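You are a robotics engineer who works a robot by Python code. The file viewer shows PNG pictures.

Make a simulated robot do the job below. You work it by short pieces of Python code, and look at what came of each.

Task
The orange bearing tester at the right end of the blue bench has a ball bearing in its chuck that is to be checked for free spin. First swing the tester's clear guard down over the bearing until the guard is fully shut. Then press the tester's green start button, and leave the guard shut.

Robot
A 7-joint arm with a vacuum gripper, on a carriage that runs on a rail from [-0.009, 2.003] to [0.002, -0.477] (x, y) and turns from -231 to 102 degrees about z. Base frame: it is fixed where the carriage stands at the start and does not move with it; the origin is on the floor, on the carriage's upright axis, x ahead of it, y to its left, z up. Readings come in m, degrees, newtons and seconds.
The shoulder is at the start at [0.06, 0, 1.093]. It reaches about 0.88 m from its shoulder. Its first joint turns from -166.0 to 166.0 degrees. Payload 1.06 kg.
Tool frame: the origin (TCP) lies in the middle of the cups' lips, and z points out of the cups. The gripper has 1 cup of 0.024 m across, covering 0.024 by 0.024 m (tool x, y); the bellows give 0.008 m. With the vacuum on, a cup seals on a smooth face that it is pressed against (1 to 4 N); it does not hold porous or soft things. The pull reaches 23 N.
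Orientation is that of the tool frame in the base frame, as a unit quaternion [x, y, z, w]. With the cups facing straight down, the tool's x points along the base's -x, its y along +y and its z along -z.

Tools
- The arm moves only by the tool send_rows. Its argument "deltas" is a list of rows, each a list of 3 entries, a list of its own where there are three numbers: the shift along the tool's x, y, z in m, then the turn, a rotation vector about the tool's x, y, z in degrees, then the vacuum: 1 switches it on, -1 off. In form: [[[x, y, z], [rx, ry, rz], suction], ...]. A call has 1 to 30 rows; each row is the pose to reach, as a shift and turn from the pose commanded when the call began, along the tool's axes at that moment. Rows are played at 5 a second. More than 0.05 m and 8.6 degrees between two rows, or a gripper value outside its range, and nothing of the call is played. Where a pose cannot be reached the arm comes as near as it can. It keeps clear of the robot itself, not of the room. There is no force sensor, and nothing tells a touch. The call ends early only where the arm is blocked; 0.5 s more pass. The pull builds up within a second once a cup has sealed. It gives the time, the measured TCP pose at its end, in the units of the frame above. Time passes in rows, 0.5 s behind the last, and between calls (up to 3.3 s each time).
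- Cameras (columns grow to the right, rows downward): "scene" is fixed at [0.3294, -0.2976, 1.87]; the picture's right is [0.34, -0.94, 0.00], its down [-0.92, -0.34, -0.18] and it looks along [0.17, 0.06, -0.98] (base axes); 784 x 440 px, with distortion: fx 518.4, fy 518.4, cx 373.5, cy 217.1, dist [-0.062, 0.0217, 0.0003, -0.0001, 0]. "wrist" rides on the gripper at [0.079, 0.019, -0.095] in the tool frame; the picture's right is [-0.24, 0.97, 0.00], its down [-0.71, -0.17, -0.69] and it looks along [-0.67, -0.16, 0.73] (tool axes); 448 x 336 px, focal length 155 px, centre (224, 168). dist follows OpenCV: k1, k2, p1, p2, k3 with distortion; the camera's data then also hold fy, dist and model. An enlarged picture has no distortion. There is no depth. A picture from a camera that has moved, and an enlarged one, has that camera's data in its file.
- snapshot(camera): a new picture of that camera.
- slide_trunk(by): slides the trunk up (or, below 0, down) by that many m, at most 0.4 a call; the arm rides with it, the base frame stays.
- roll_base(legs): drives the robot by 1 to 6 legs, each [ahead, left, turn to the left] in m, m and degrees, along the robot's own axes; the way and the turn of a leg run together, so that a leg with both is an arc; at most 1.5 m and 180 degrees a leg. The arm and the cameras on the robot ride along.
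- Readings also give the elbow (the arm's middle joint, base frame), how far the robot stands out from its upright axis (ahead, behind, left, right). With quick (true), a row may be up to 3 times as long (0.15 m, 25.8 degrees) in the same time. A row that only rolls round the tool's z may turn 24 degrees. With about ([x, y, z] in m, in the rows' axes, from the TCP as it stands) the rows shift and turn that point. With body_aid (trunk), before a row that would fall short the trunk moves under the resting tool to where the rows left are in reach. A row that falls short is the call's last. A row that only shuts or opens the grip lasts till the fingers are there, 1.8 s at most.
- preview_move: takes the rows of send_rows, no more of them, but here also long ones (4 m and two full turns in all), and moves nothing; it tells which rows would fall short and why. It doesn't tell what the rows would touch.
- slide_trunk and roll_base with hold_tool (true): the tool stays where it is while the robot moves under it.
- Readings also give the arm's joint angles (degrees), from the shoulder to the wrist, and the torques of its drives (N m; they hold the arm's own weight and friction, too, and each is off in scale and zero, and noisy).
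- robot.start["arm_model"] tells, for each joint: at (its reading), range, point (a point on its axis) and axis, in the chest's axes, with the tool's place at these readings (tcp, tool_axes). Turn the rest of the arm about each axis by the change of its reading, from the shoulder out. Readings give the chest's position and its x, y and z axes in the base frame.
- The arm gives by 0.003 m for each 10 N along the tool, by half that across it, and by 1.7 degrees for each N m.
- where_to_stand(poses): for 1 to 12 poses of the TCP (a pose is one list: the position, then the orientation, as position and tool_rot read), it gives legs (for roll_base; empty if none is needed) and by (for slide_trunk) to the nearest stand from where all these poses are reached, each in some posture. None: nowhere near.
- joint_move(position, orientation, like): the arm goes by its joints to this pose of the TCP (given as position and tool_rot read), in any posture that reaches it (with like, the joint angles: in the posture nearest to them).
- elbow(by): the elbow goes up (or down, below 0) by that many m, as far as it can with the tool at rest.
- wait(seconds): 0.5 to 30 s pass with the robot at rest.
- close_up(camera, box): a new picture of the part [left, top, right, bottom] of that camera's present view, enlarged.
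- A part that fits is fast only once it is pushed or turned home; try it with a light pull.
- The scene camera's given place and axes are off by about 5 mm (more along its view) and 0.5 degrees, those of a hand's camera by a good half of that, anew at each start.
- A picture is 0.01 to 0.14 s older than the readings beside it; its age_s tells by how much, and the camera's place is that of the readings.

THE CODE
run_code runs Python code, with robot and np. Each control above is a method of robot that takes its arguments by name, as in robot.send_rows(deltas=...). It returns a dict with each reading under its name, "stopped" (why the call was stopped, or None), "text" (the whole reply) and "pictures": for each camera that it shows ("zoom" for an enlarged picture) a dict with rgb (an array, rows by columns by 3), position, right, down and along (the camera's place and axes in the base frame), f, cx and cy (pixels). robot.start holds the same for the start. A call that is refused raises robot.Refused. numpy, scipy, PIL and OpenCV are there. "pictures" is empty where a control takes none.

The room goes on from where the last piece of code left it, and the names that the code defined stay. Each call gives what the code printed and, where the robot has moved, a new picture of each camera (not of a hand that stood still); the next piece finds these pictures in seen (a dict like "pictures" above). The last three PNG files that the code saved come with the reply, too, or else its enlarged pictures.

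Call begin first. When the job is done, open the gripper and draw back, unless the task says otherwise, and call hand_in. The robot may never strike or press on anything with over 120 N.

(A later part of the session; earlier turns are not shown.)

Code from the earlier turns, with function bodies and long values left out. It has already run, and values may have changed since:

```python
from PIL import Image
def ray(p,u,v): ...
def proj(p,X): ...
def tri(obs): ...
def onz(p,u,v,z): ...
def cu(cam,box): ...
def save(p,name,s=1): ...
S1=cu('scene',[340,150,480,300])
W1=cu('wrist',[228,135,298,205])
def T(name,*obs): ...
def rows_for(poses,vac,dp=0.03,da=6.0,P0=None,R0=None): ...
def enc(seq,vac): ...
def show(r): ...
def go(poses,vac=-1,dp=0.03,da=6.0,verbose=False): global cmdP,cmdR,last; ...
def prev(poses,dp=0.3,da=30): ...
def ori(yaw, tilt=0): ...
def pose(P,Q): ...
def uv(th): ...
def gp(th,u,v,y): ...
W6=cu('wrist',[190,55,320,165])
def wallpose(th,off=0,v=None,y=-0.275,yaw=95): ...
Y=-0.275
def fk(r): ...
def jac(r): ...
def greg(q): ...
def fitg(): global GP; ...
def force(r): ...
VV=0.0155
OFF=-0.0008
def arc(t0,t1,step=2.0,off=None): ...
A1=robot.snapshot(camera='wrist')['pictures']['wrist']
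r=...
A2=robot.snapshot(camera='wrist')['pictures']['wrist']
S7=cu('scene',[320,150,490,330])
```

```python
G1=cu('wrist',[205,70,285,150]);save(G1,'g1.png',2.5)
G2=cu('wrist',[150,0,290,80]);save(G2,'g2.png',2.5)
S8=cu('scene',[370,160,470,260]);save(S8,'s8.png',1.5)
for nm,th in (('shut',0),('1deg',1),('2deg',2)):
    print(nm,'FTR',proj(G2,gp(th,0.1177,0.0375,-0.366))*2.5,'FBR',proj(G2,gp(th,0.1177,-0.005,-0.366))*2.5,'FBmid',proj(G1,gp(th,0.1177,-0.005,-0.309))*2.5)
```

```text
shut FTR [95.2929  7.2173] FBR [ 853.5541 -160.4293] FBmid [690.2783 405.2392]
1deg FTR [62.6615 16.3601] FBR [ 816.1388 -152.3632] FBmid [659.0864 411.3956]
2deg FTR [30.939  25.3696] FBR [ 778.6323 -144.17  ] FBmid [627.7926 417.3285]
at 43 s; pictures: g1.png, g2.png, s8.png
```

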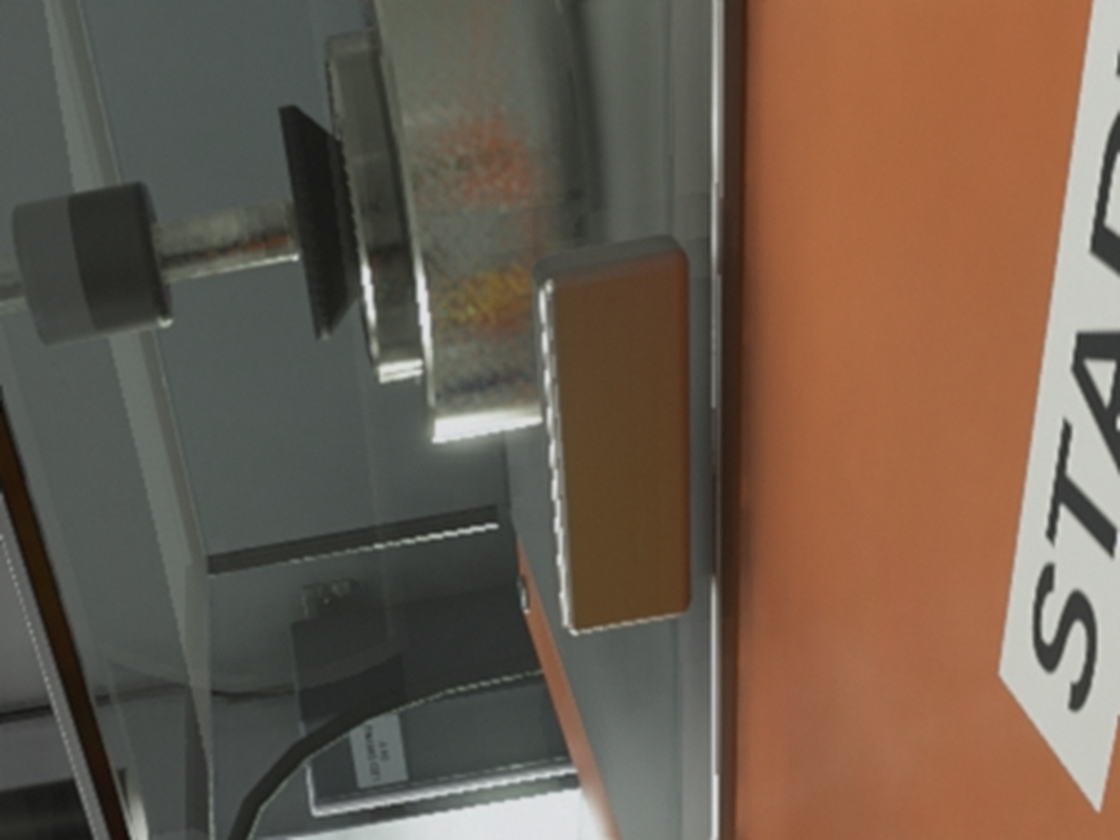

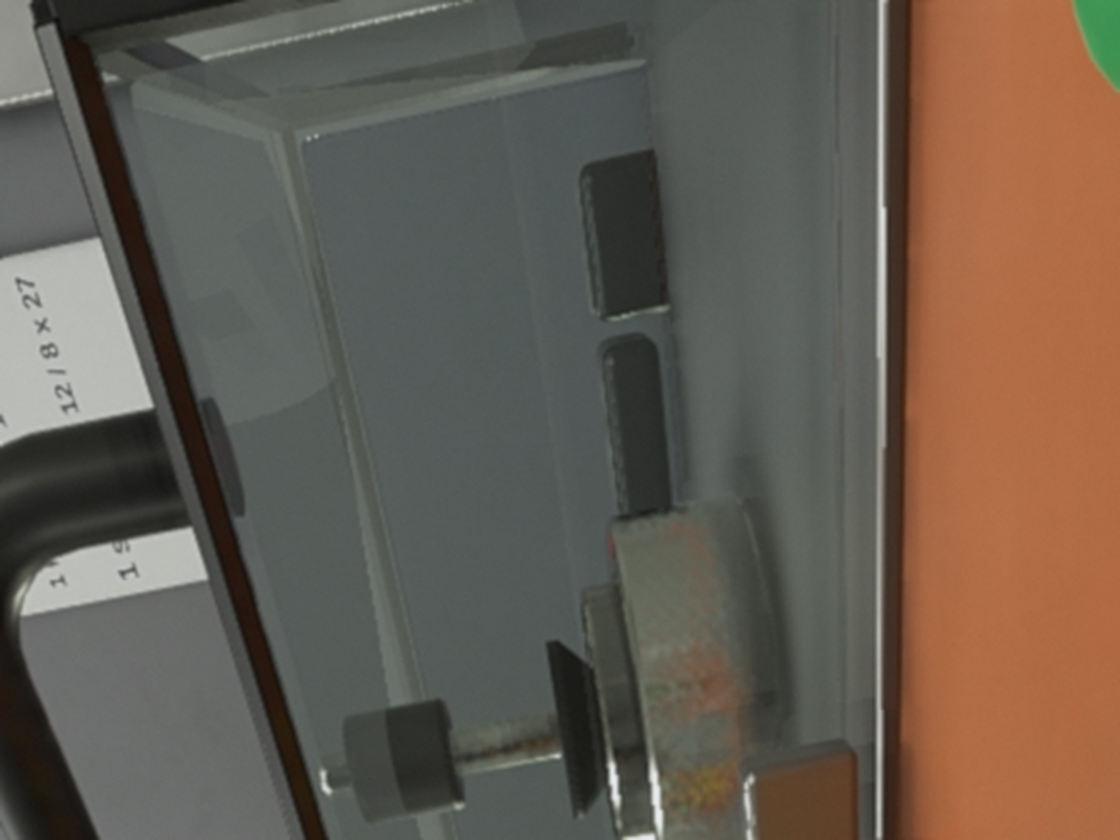

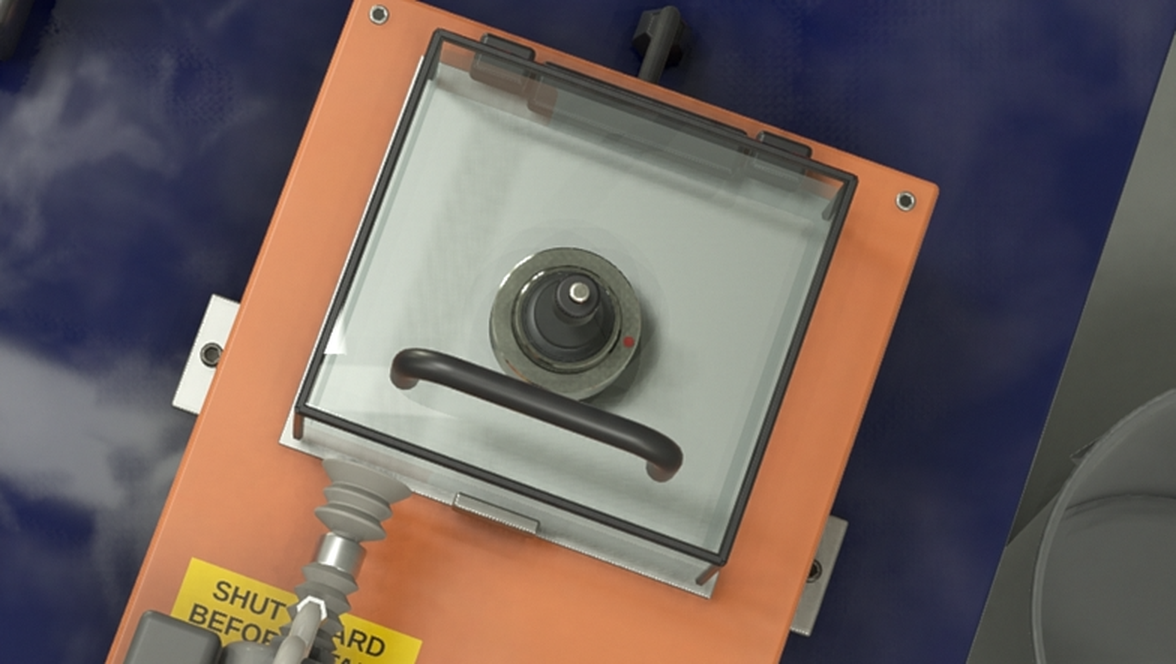

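```python
print('plate edge',proj(G1,(0.4713,-0.309,0.9365))*2.5,'plate under rim',proj(G1,(0.4745,-0.309,0.9365))*2.5,'1mm above',proj(G1,(0.4745,-0.309,0.9375))*2.5)
print('plate edge G2',proj(G2,(0.4713,-0.345,0.9365))*2.5,'plate under rim',proj(G2,(0.4745,-0.345,0.9365))*2.5,'1mm above',proj(G2,(0.4745,-0.345,0.9375))*2.5)
S8b=S8
T('FTR shut',(S8,1.5,724,563),(G2,2.5,40,15))
T('RTR shut',(S8,1.5,856,177),(G2,2.5,285,130))
path=[((0.462,-0.275,1.00),ori(95,78)),((0.475,-0.28,1.05),ori(95,55)),((0.50,-0.30,1.07),ori(92,25)),((0.52,-0.338,1.05),ori(90,0))]
prev(path,dp=0.03,da=6)
```

```text
plate edge [709.1995 422.431 ] plate under rim [697.1995 402.631 ] 1mm above [681.9131 405.4198]
plate edge G2 [875.0568 334.4664] plate under rim [863.139  330.5946] 1mm above [848.0106 333.6593]
FTR shut [ 0.4742 -0.367   0.9827] [0.0008, 0.0008]
RTR shut [ 0.5842 -0.3661  0.981 ] [0.0015, 0.0015]
would fall short: row 2, 3, 4, 5, 6 (row 2: joint 4 at its end (1 is at the shoulder); short by 0.005 m and 1.0 degrees; another posture of the arm reaches the last pose; with body_aid the robot looks for a place from which the rows are in reach)
at 43 s; pictures: scene, wrist
```

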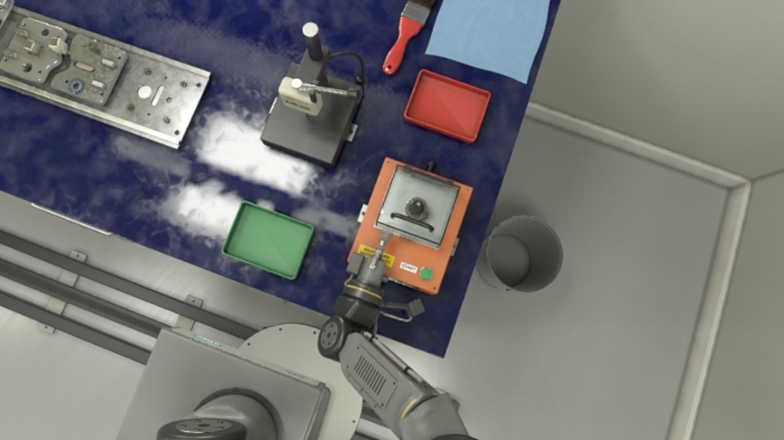

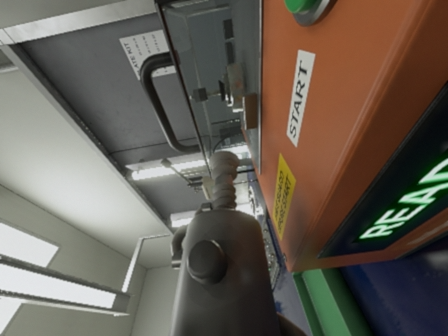

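```python
path=[((0.465,-0.295,0.978),ori(95,83)),((0.463,-0.34,1.00),ori(95,74)),((0.475,-0.35,1.04),ori(95,52)),((0.50,-0.345,1.06),ori(92,25)),((0.52,-0.338,1.04),ori(90,0))]
prev(path,dp=0.03,da=6)
```

```text
every row is in reach
at 43 s; pictures: scene, wrist
```

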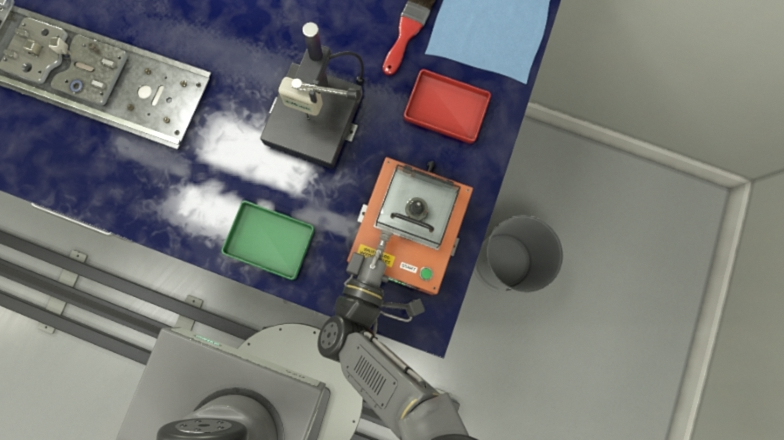

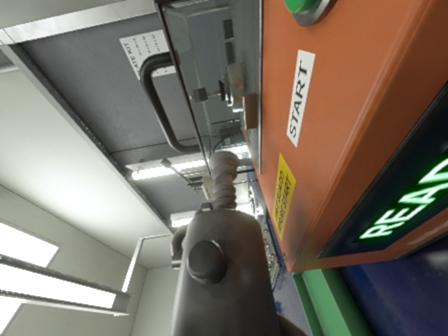

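```python
r=go(path[:2],dp=0.012,da=3)
if not r['stopped']: r=go(path[2:],dp=0.02,da=4)
print(force(r))
K1=cu('wrist',[160,40,330,180]);save(K1,'k1.png',2.5)
```

```text
t 44.9 pos [0.4629, -0.341, 0.9991] q [0.588, -0.543, 0.443, -0.405] stopped None
 j [79.7, 45.0, 38.4, 141.5, -41.2, -54.7, -114.6] tq [0.41, -10.96, 3.75, -1.33, -0.1, -0.61, -0.02] elbow [0.132, -0.405, 1.3644]
 err [-0.0001 -0.001  -0.0009] [ 0.1503  0.2644 -0.3306]
t 49.3 pos [0.5193, -0.3379, 1.0399] q [0.708, -0.706, -0.003, -0.001] stopped None
 j [60.6, 41.7, 53.5, 98.4, -37.8, 60.1, -84.0] tq [0.47, -13.43, 4.62, -5.01, -0.04, -0.05, -0.01] elbow [0.2048, -0.3517, 1.388]
 err [-0.0007  0.0001 -0.0001] [0.3242 0.1621 0.1621]
[-0.1842  0.1376 -0.1998]
at 49 s; pictures: scene, wrist, k1.png
```

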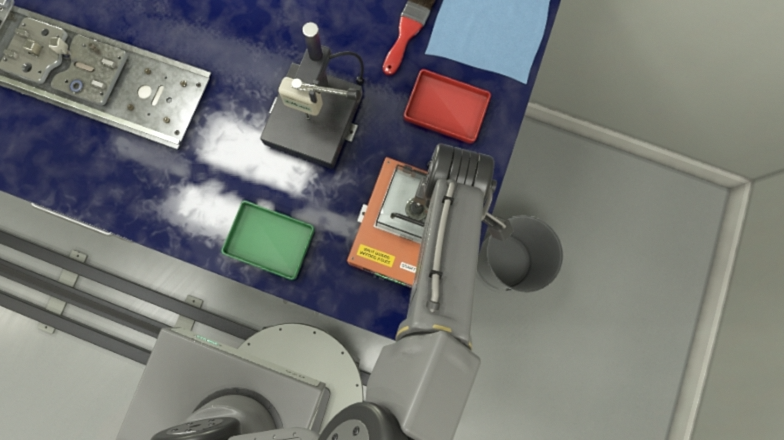

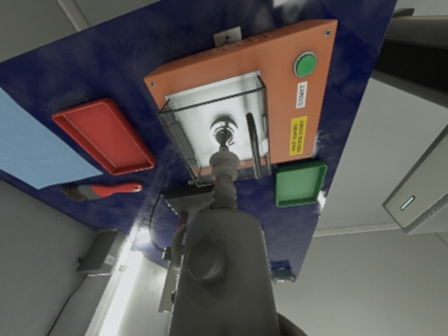

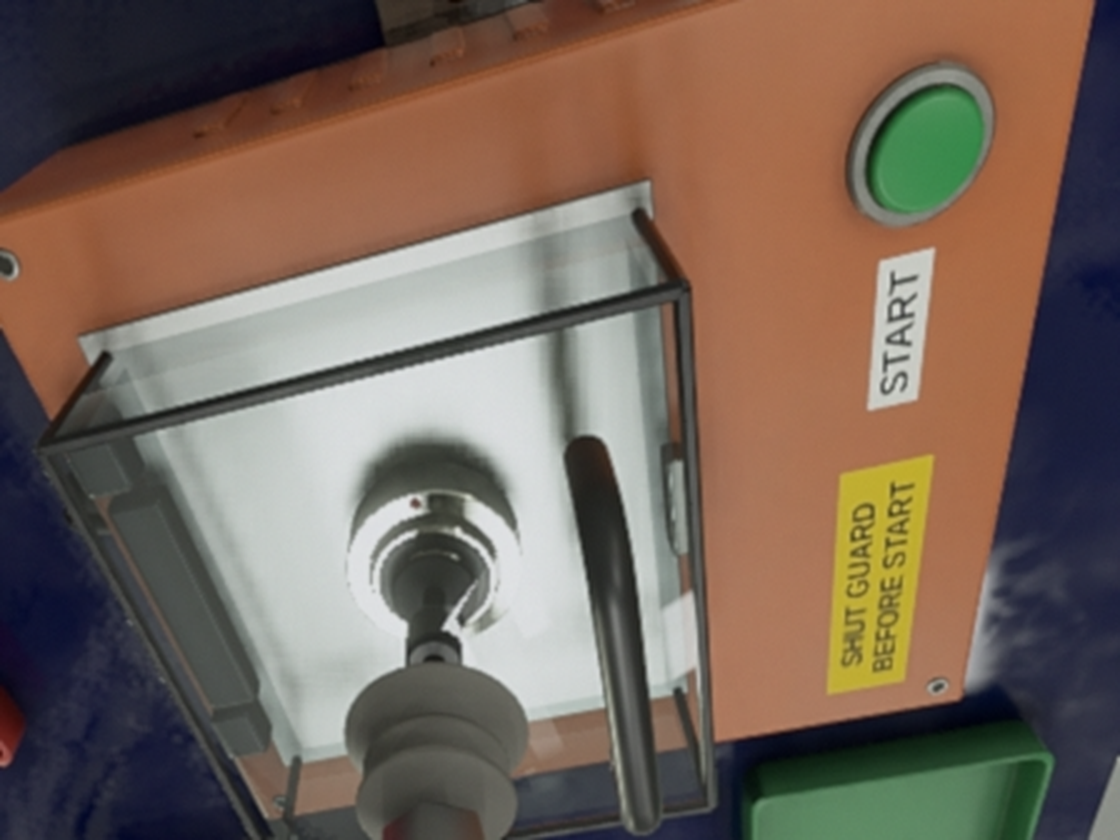

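```python
T('FTR shut',(S8,1.5,724,563),(G2,2.5,40,15),(K1,2.5,688,284))
T('RTR shut',(S8,1.5,856,177),(G2,2.5,285,130),(K1,2.5,42,446))
BT=T('button',(S1,1.5,659,546),(W1,2,233,260),(W6,2.5,861,240),(K1,2.5,925,150))
Q=ori(90,0)
r=go([((0.522,-0.338,0.986),Q)],dp=0.012);F0=force(r);print(F0)
L0=cu('wrist',[200,20,340,130]);save(L0,'l0.png',2)
for z in np.arange(0.984,0.9745,-0.001):
    r=go([((0.522,-0.338,z),Q)]);F=force(r)-F0;print(round(z,4),F)
    if F[2]>7 or r['stopped']: break
L1=cu('wrist',[200,20,340,130]);save(L1,'l1.png',2)
```

```text
FTR shut [ 0.4739 -0.3669  0.9828] [0.0009, 0.0008, 0.0003]
RTR shut [ 0.5831 -0.3659  0.9807] [0.0019, 0.0014, 0.0011]
button [ 0.4237 -0.3637  0.9381] [0.0001, 0.001, 0.0005, 0.0004]
t 50.7 pos [0.5214, -0.3374, 0.9856] q [0.708, -0.706, -0.002, -0.002] stopped None
 j [57.4, 46.4, 48.8, 99.6, -41.8, 54.2, -81.4] tq [0.69, -13.85, 4.74, -5.1, 0.05, 0.11, -0.04] elbow [0.2234, -0.3619, 1.3635]
 err [-0.0006  0.0006 -0.0004] [ 0.3242 -0.      0.1621]
[ 0.4414  0.2169 -1.592 ]
t 51.2 pos [0.5204, -0.3393, 0.9836] q [0.708, -0.706, -0.002, -0.002] stopped None
 j [57.3, 46.6, 48.6, 99.6, -42.0, 53.9, -81.3] tq [0.23, -14.08, 4.74, -4.93, 0.02, 0.06, -0.02] elbow [0.2252, -0.3624, 1.3672]
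 err [-0.0016 -0.0013 -0.0004] [ 0.3242 -0.      0.1621]
0.984 [-0.2639 -0.2095  0.3755]
t 51.7 pos [0.5226, -0.3377, 0.983] q [0.708, -0.706, -0.002, -0.002] stopped None
 j [57.1, 46.8, 48.5, 99.4, -42.0, 53.9, -81.2] tq [0.45, -14.06, 4.72, -4.7, 0.03, -0.02, 0.01] elbow [0.2243, -0.3597, 1.3622]
 err [0.0006 0.0003 0.    ] [ 0.3242 -0.      0.1621]
0.983 [-0.5064 -0.2159  1.0685]
t 52.1 pos [0.523, -0.3369, 0.9821] q [0.708, -0.706, -0.002, -0.002] stopped None
 j [57.1, 46.8, 48.4, 99.4, -42.1, 53.8, -81.2] tq [0.24, -13.58, 4.77, -4.61, 0.07, 0.01, -0.01] elbow [0.226, -0.3606, 1.3626]
 err [0.001  0.0011 0.0001] [ 0.3242 -0.      0.1621]
0.982 [-0.4223 -0.5279  1.4216]
t 52.5 pos [0.5215, -0.3365, 0.981] q [0.708, -0.706, -0.002, -0.002] stopped None
 j [57.0, 46.8, 48.4, 99.6, -42.1, 53.7, -81.0] tq [-0.07, -13.57, 4.77, -4.25, 0.21, 0.11, -0.04] elbow [0.226, -0.3606, 1.3626]
 err [-0.0005  0.0015  0.    ] [ 0.3242 -0.      0.1621]
0.981 [ 0.2011 -1.2098  1.429 ]
t 52.8 pos [0.5215, -0.3366, 0.9806] q [0.708, -0.706, -0.002, -0.002] stopped None
 j [57.0, 46.8, 48.3, 99.6, -42.2, 53.7, -81.1] tq [-0.35, -12.91, 4.46, -4.4, 0.07, -0.03, 0.02] elbow [0.227, -0.3595, 1.3606]
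 err [-0.0005  0.0014  0.0006] [ 0.3242 -0.      0.1621]
0.98 [-0.7775 -0.7606  3.0444]
t 53.2 pos [0.523, -0.3374, 0.9799] q [0.708, -0.706, -0.002, -0.002] stopped None
 j [56.9, 47.0, 48.2, 99.6, -42.3, 53.5, -81.0] tq [0.16, -13.37, 4.43, -3.97, 0.11, 0.0, 0.01] elbow [0.227, -0.3595, 1.3606]
 err [0.001  0.0006 0.0009] [ 0.3242 -0.      0.1621]
0.979 [-0.3036 -0.771   3.0215]
t 53.6 pos [0.5229, -0.3379, 0.9786] q [0.708, -0.706, -0.002, -0.002] stopped None
 j [56.9, 47.0, 48.1, 99.6, -42.3, 53.4, -80.9] tq [0.03, -13.0, 4.19, -3.83, 0.1, 0.02, -0.01] elbow [0.2274, -0.3616, 1.3633]
 err [0.0009 0.0001 0.0006] [ 0.3242 -0.      0.1621]
0.978 [-0.2755 -0.7552  3.8654]
t 54.0 pos [0.5216, -0.338, 0.9783] q [0.708, -0.706, -0.002, -0.002] stopped None
 j [56.8, 47.1, 48.0, 99.6, -42.4, 53.3, -80.9] tq [0.08, -12.65, 4.05, -3.75, 0.1, 0.03, 0.01] elbow [0.2277, -0.3619, 1.3592]
 err [-0.0004  0.      0.0013] [ 0.3242 -0.      0.1621]
0.977 [-0.2604 -0.699   4.4535]
t 54.5 pos [0.522, -0.3367, 0.976] q [0.708, -0.706, -0.002, -0.002] stopped None
 j [56.7, 47.2, 47.9, 99.7, -42.5, 53.2, -80.8] tq [-0.38, -11.59, 4.33, -3.11, 0.41, 0.26, -0.04] elbow [0.2277, -0.3619, 1.3592]
 err [0.     0.0013 0.    ] [ 0.3242 -0.      0.1621]
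0.976 [ 1.0117 -2.2554  4.691 ]
t 54.9 pos [0.5221, -0.3368, 0.9759] q [0.708, -0.706, -0.002, -0.002] stopped None
 j [56.8, 47.2, 47.9, 99.6, -42.4, 53.2, -80.8] tq [-0.25, -12.14, 3.62, -3.51, 0.04, 0.02, 0.0] elbow [0.2277, -0.3619, 1.3592]
 err [0.0001 0.0012 0.0009] [ 0.3242 -0.      0.1621]
0.975 [-0.458  -0.5846  6.0808]
at 55 s; pictures: scene, wrist, l0.png, l1.png
```

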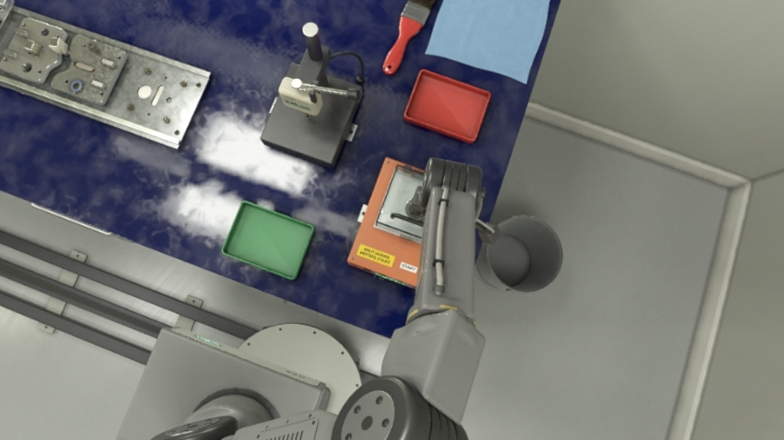

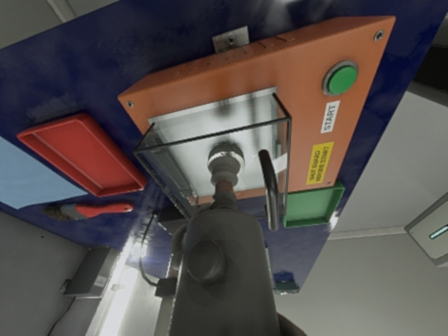

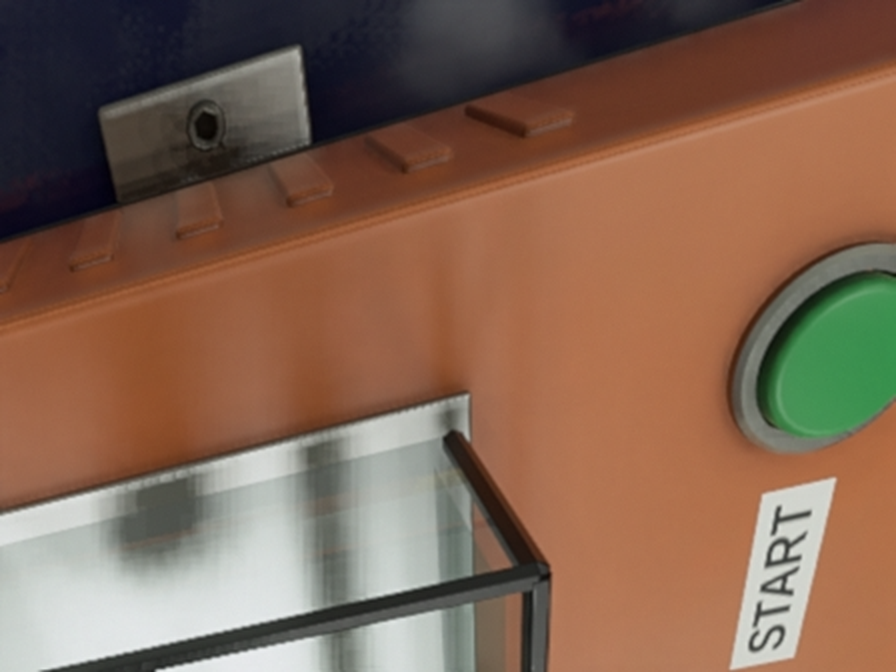

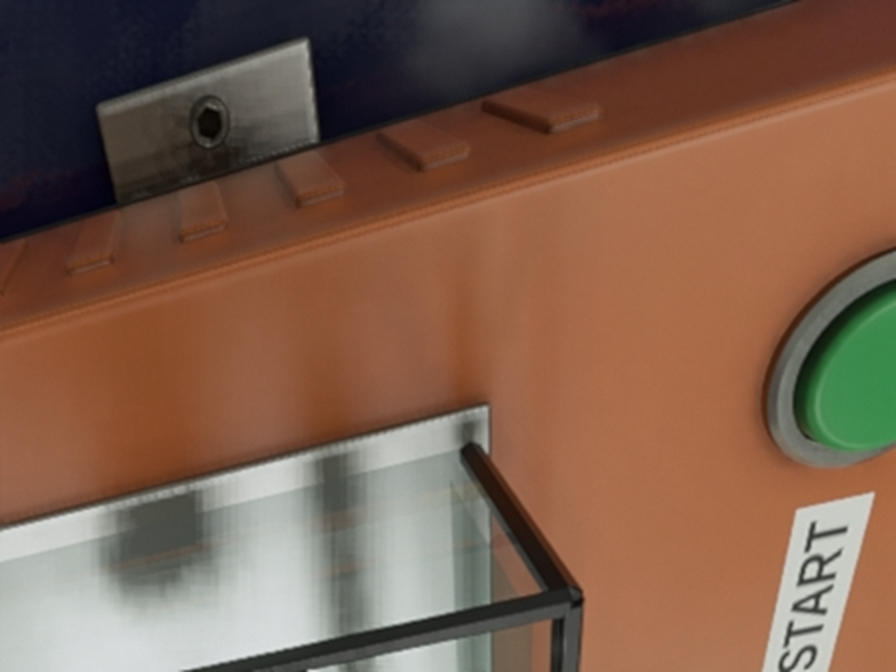

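```python
M1=cu('wrist',[125,80,300,165]);save(M1,'m1.png',3)
def ony(p,s,u,v,y):
    o,d=ray(p,(u+.5)/s-.5,(v+.5)/s-.5);return o+d*(y-o[1])/d[1]
print('plate F',ony(K1,2.5,650,181,-0.3704),'plate R',ony(K1,2.5,80,335,-0.3704))
print('rim F',ony(K1,2.5,638,210,-0.366),'rim R',ony(K1,2.5,107,353,-0.366))
print('top F',ony(K1,2.5,688,284,-0.3665),'top R',ony(K1,2.5,42,446,-0.3665))
r=go([((0.522,-0.338,1.035),Q)],dp=0.015)
r=go([((0.4237,-0.3637,1.03),Q),((0.4237,-0.3637,0.965),Q)],dp=0.02)
N1=cu('wrist',[170,90,280,200]);save(N1,'n1.png',2.5)
print(proj(N1,BT)*2.5,proj(N1,np.array(r['position']))*2.5,force(r))
```

```text
plate F [ 0.4713 -0.3704  0.9367] plate R [ 0.5853 -0.3704  0.9378]
rim F [ 0.4738 -0.366   0.9358] rim R [ 0.5815 -0.366   0.9381]
top F [ 0.4736 -0.3665  0.982 ] top R [ 0.5809 -0.3665  0.9827]
t 56.1 pos [0.5229, -0.3365, 1.0354] q [0.709, -0.705, -0.002, -0.002] stopped None
 j [59.9, 42.1, 52.9, 98.3, -38.1, 59.5, -83.6] tq [-0.15, -12.77, 4.58, -5.56, 0.04, 0.1, 0.01] elbow [0.2071, -0.3515, 1.3865]
 err [0.0009 0.0015 0.0004] [ 0.3242 -0.      0.3242]
t 58.5 pos [0.4226, -0.3633, 0.9646] q [0.708, -0.706, -0.001, -0.001] stopped None
 j [70.8, 38.9, 49.0, 117.5, -43.0, 43.6, -84.7] tq [0.59, -11.81, 4.17, -4.02, 0.04, -0.04, 0.02] elbow [0.1619, -0.364, 1.3965]
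 err [-0.0011  0.0004 -0.0004] [ 0.1621 -0.      0.1621]
[531.2107 394.9643] [539.5602 539.0816] [-0.0175 -0.2558 -1.1275]
at 58 s; pictures: scene, wrist, m1.png, n1.png
```

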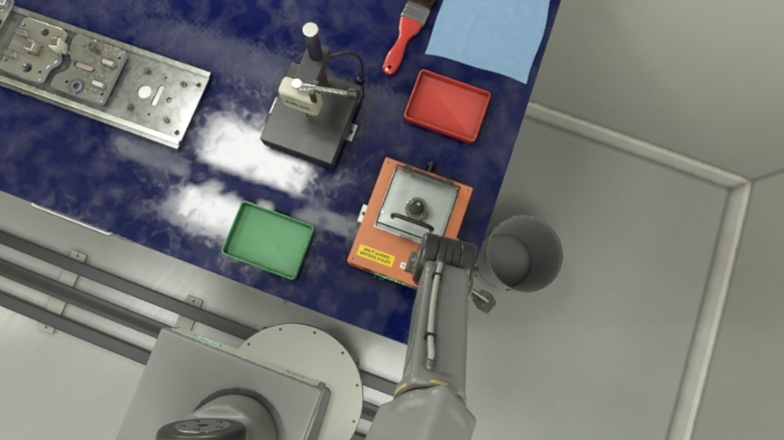

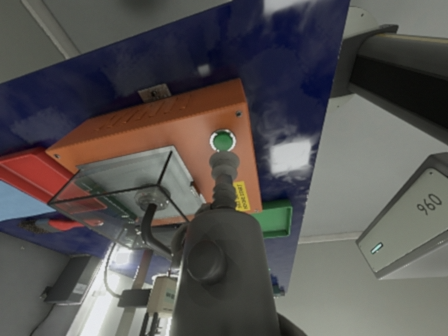

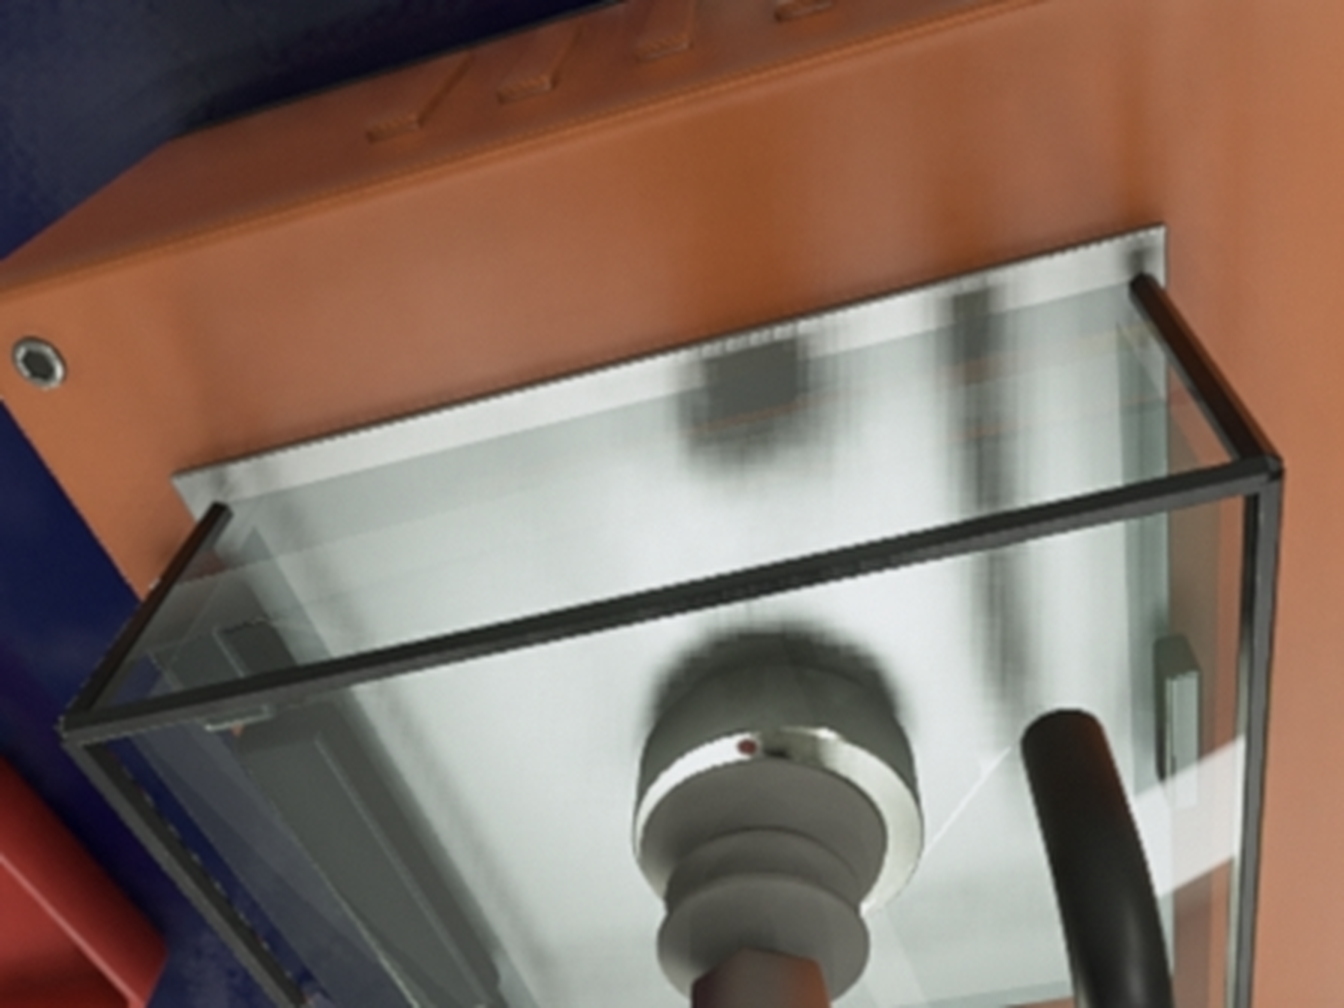

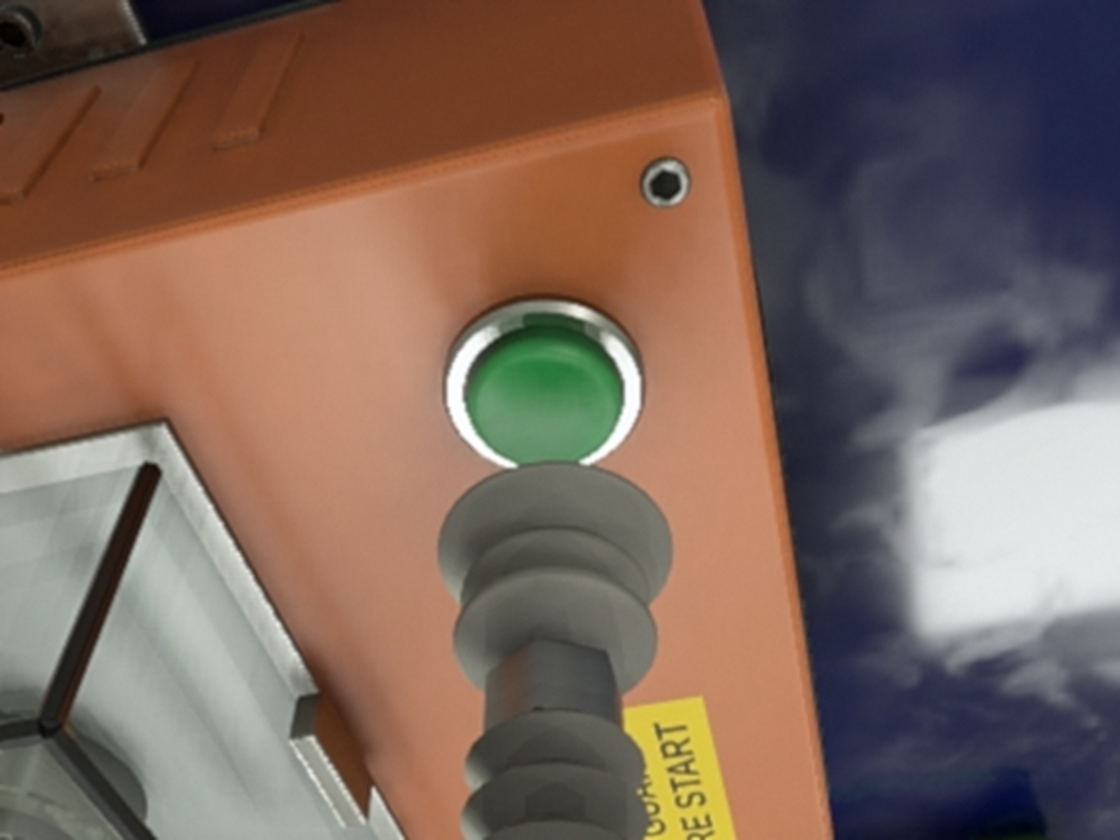

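```python
bx,by=0.4240,-0.3638
r=go([((bx,by,0.944),Q)],dp=0.007);F0=force(r);print(F0)
O0=cu('wrist',[100,120,260,240]);save(O0,'o0.png',2.5)
for z in np.arange(0.938,0.9225,-0.002):
    r=go([((bx,by,z),Q)]);F=force(r)-F0;print(round(z,4),F)
    if F[2]>10 or r['stopped']: break
O1=cu('wrist',[100,120,260,240]);save(O1,'o1.png',2.5)
r=go([((bx,by,0.965),Q)],dp=0.012)
O2=cu('wrist',[100,120,260,240]);save(O2,'o2.png',2.5)
```

```text
t 59.7 pos [0.4268, -0.3608, 0.9435] q [0.708, -0.706, -0.001, -0.001] stopped None
 j [68.7, 41.6, 46.7, 117.2, -46.1, 41.6, -82.2] tq [0.36, -12.41, 3.99, -3.72, 0.01, -0.02, 0.01] elbow [0.1752, -0.3733, 1.3869]
 err [ 0.0028  0.003  -0.0005] [ 0.1621 -0.      0.1621]
[ 0.0416 -0.1182 -0.8184]
t 60.4 pos [0.4237, -0.3622, 0.9368] q [0.708, -0.706, -0.001, -0.002] stopped None
 j [68.2, 42.1, 45.9, 117.3, -46.8, 41.0, -81.8] tq [0.22, -11.64, 3.68, -3.88, 0.02, 0.0, 0.01] elbow [0.1724, -0.3743, 1.3802]
 err [-0.0003  0.0016 -0.0012] [ 0.2431 -0.081   0.1621]
0.938 [-0.1835  0.234   1.1382]
t 61.0 pos [0.4227, -0.3634, 0.9369] q [0.708, -0.706, -0.002, -0.002] stopped None
 j [68.2, 42.2, 45.7, 117.4, -47.0, 40.8, -81.7] tq [0.41, -11.82, 3.78, -3.31, 0.05, -0.01, -0.01] elbow [0.1724, -0.3743, 1.3802]
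 err [-0.0013  0.0004  0.0009] [ 0.3242 -0.      0.1621]
0.936 [ 0.0669 -0.1959  1.4739]
t 61.4 pos [0.4225, -0.3625, 0.9343] q [0.708, -0.706, -0.002, -0.002] stopped None
 j [68.1, 42.3, 45.5, 117.4, -47.1, 40.6, -81.6] tq [0.5, -11.86, 3.64, -3.3, 0.03, 0.03, 0.02] elbow [0.1791, -0.3736, 1.3812]
 err [-0.0015  0.0013  0.0003] [ 0.3242 -0.      0.1621]
0.934 [0.2418 0.0007 1.5202]
t 62.1 pos [0.423, -0.3626, 0.9326] q [0.708, -0.706, -0.002, -0.002] stopped None
 j [67.8, 42.6, 45.2, 117.4, -47.4, 40.4, -81.4] tq [0.63, -11.01, 3.04, -4.13, -0.04, 0.02, -0.04] elbow [0.1815, -0.3749, 1.3794]
 err [-0.001   0.0012  0.0006] [ 0.3242 -0.      0.1621]
0.932 [-0.3249  1.2649  2.7764]
t 62.8 pos [0.4238, -0.363, 0.9316] q [0.708, -0.706, -0.002, -0.002] stopped None
 j [67.6, 42.8, 45.0, 117.2, -47.6, 40.2, -81.3] tq [0.14, -11.05, 3.04, -3.31, -0.13, -0.14, 0.03] elbow [0.1784, -0.3749, 1.378]
 err [-0.0002  0.0008  0.0016] [ 0.3242 -0.      0.1621]
0.93 [-0.9137  0.7535  5.1182]
t 63.4 pos [0.4232, -0.3635, 0.929] q [0.708, -0.706, -0.002, -0.002] stopped None
 j [67.4, 43.0, 44.7, 117.2, -47.8, 40.0, -81.1] tq [-0.19, -10.31, 3.09, -2.99, 0.06, -0.02, 0.02] elbow [0.1796, -0.3769, 1.3772]
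 err [-0.0008  0.0003  0.001 ] [ 0.3242 -0.      0.1621]
0.928 [-0.3241 -0.2394  5.3438]
t 63.9 pos [0.4237, -0.3634, 0.9281] q [0.708, -0.706, -0.002, -0.002] stopped None
 j [67.3, 43.1, 44.6, 117.2, -47.9, 39.9, -81.0] tq [0.19, -10.72, 3.35, -2.53, 0.18, -0.02, -0.02] elbow [0.181, -0.3758, 1.3741]
 err [-0.0003  0.0004  0.0021] [ 0.3242 -0.      0.1621]
0.926 [ 0.1216 -0.8758  4.6404]
t 64.4 pos [0.4238, -0.3634, 0.9278] q [0.708, -0.706, -0.001, -0.003] stopped None
 j [67.2, 43.2, 44.5, 117.2, -48.0, 39.8, -80.9] tq [-0.08, -9.08, 2.4, -1.8, 0.19, -0.04, -0.02] elbow [0.1805, -0.3754, 1.3759]
 err [-0.0002  0.0004  0.0038] [ 0.3242 -0.1621  0.1621]
0.924 [-0.076  -0.8776  9.7511]
t 66.0 pos [0.4217, -0.362, 0.9664] q [0.708, -0.706, -0.002, -0.002] stopped None
 j [70.9, 38.5, 49.1, 117.9, -42.8, 43.5, -84.7] tq [0.51, -11.44, 4.05, -4.47, 0.08, 0.1, -0.03] elbow [0.1622, -0.3607, 1.396]
 err [-0.0023  0.0018  0.0014] [ 0.3242 -0.      0.1621]
at 66 s; pictures: scene, wrist, o0.png, o1.png, o2.png
```

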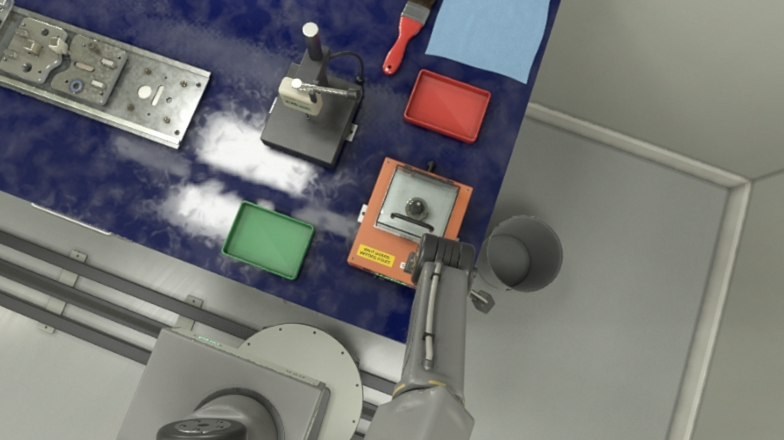

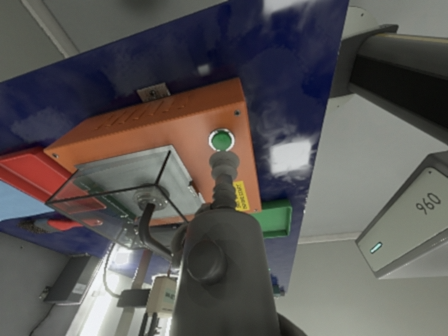

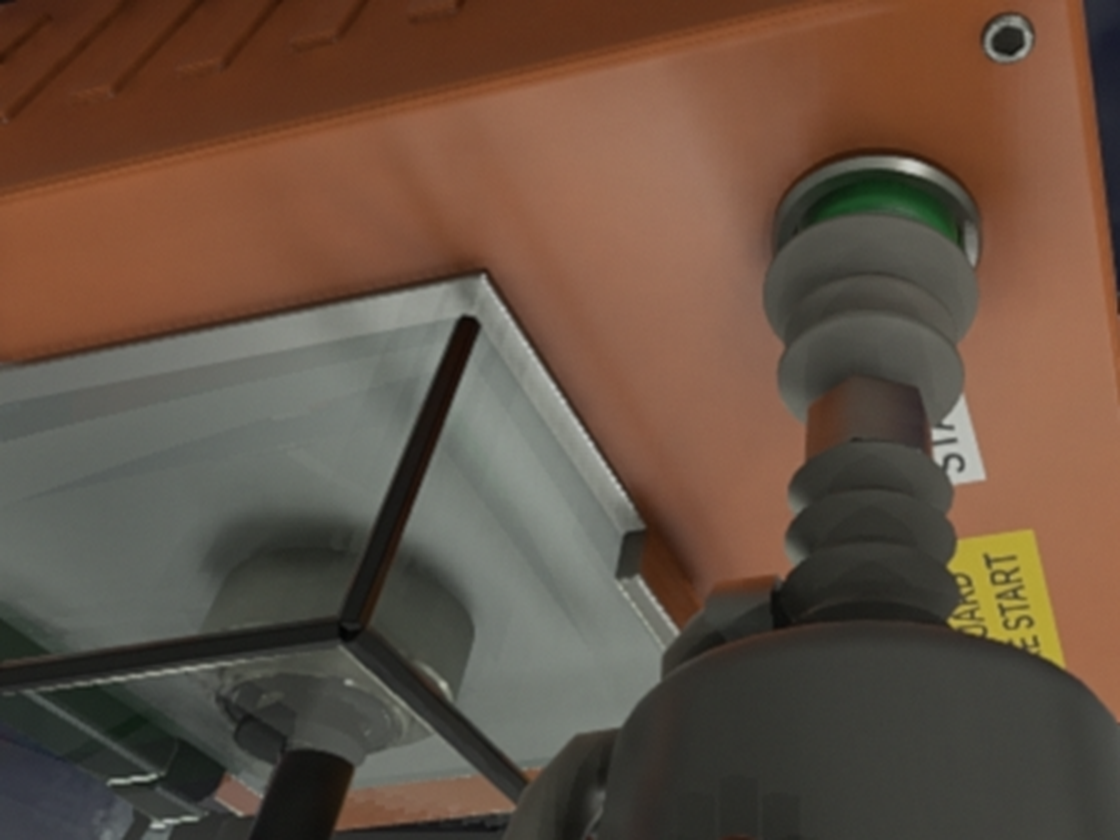

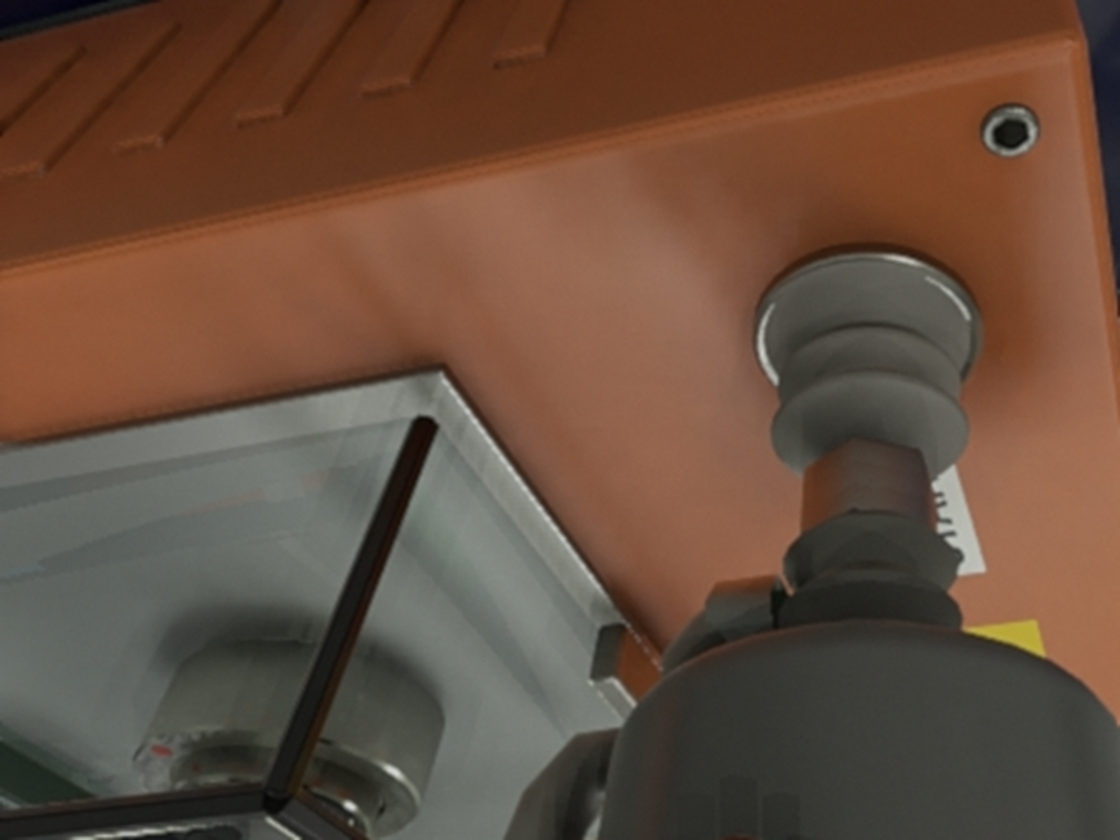

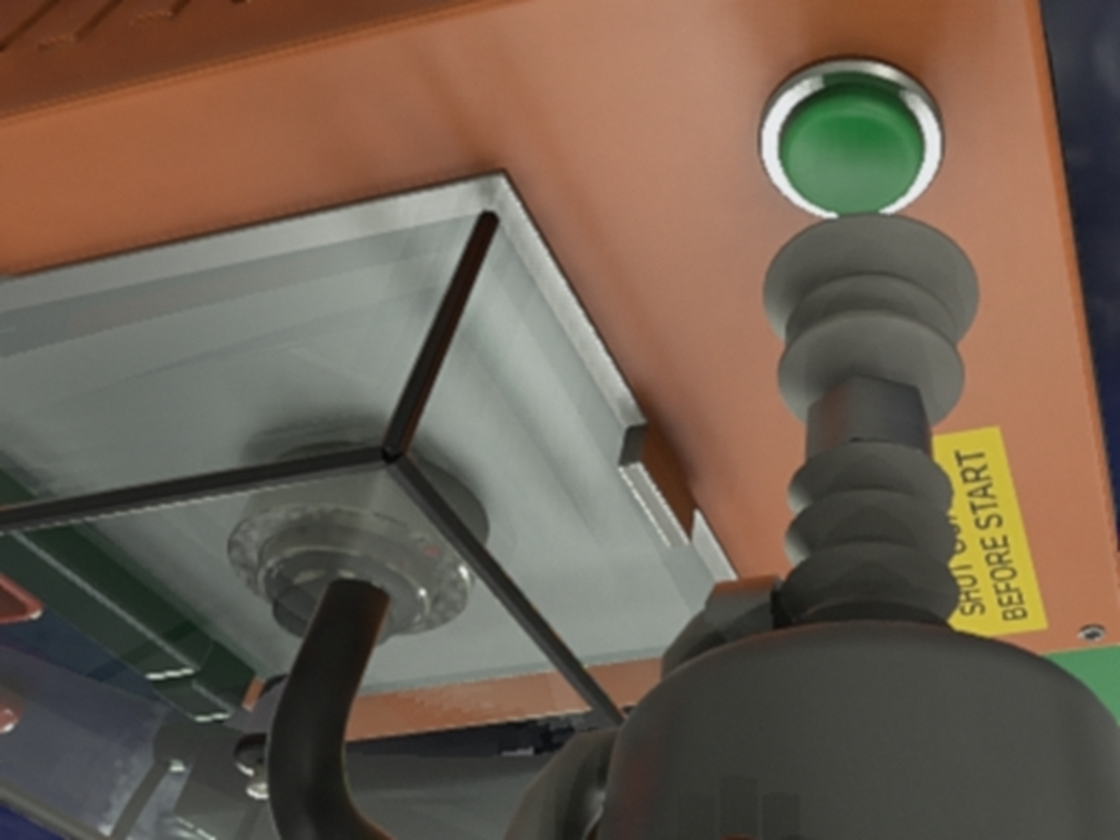

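```python
path=[((0.42,-0.364,1.06),Q),((0.33,-0.42,1.10),ori(25,0))]
prev(path,dp=0.03,da=6)
r=go(path)
w=robot.snapshot(camera='wrist')['pictures']['wrist'];c=proj(w,(0.45,-0.309,0.93));print(c)
Z1=cu('wrist',[int(c[0]-70),int(c[1]-65),int(c[0]+70),int(c[1]+65)])
Image.fromarray(np.asarray(Z1['rgb']).astype(np.uint8)[::-1,::-1]).resize((1120,840),Image.LANCZOS).save('z1.png')
Z2=cu('scene',[340,150,480,300]);save(Z2,'z2.png',1.2)
robot.wait(seconds=0.5)
Z3=cu('scene',[340,150,480,300]);save(Z3,'z3.png',1.2)
```

```text
every row is in reach
t 70.3 pos [0.3291, -0.4198, 1.101] q [-0.215, 0.977, 0.001, -0.001] stopped None
 j [93.8, 10.0, 53.1, 120.7, -9.9, 53.8, -59.8] tq [0.56, -6.69, 1.28, -5.9, 0.07, -0.05, -0.03] elbow [0.0835, -0.2406, 1.4774]
 err [-0.0009  0.0002  0.001 ] [ 0.087   0.1366 -0.1785]
[261.3698 158.5128]
at 71 s; pictures: scene, wrist, z1.png, z2.png, z3.png
```

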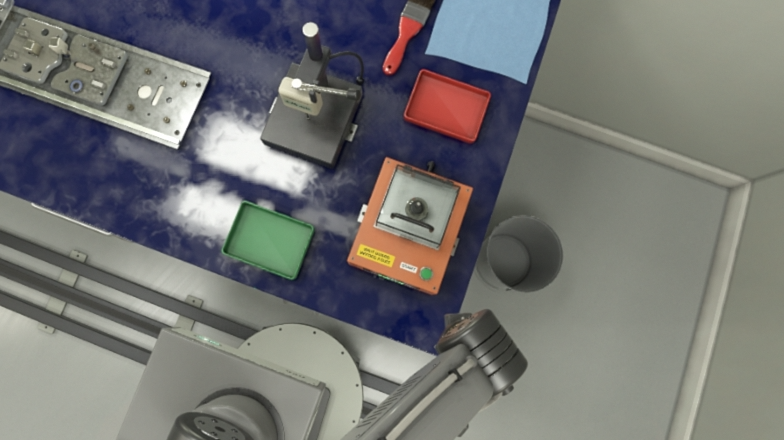

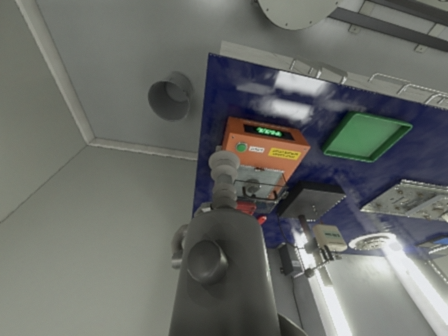

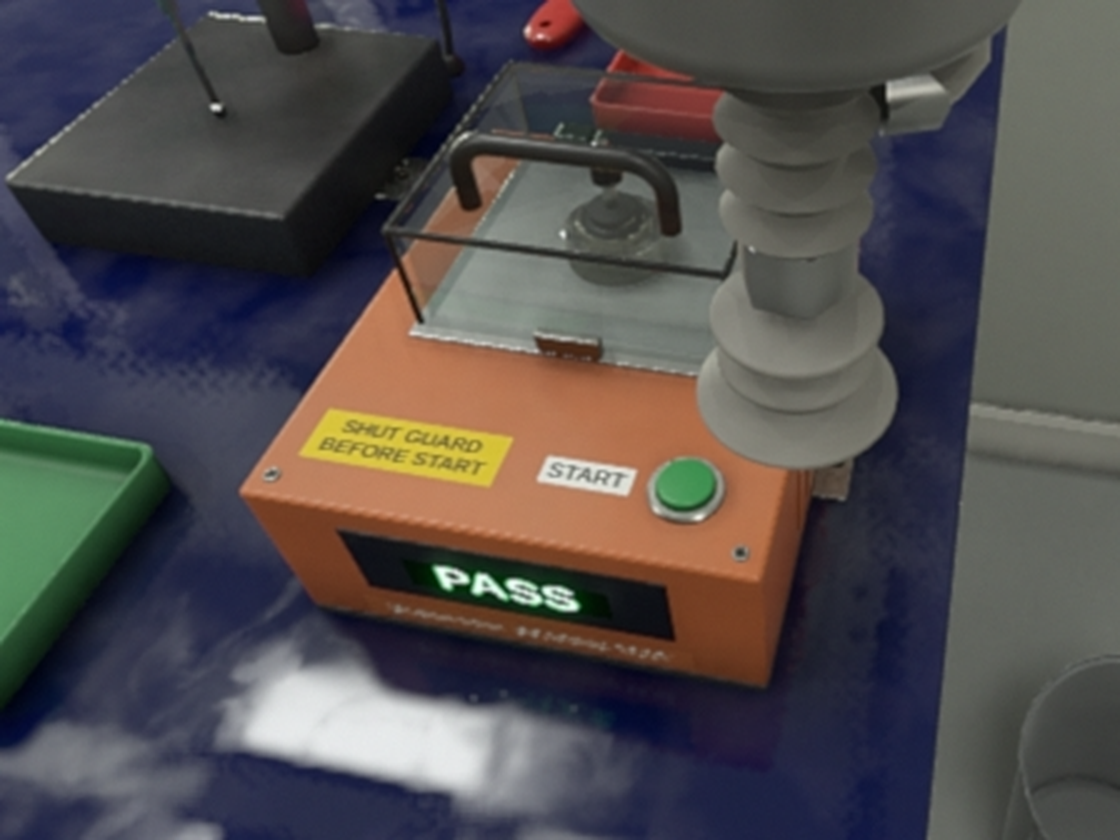

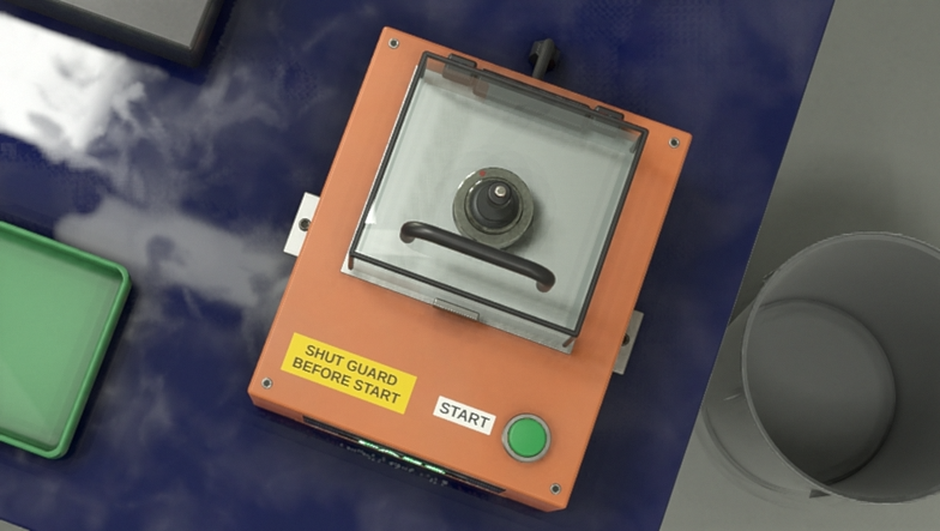

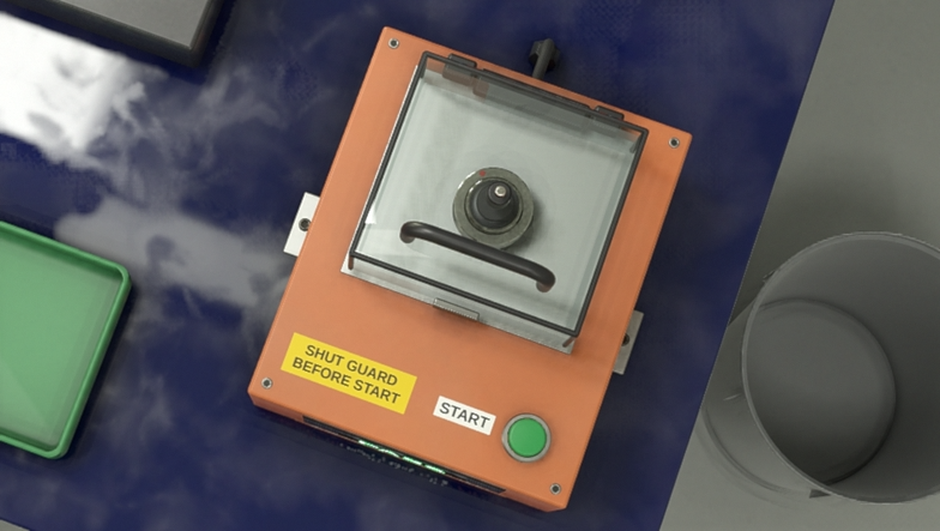

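Request:
hand_in()

```text
Handed in.
```

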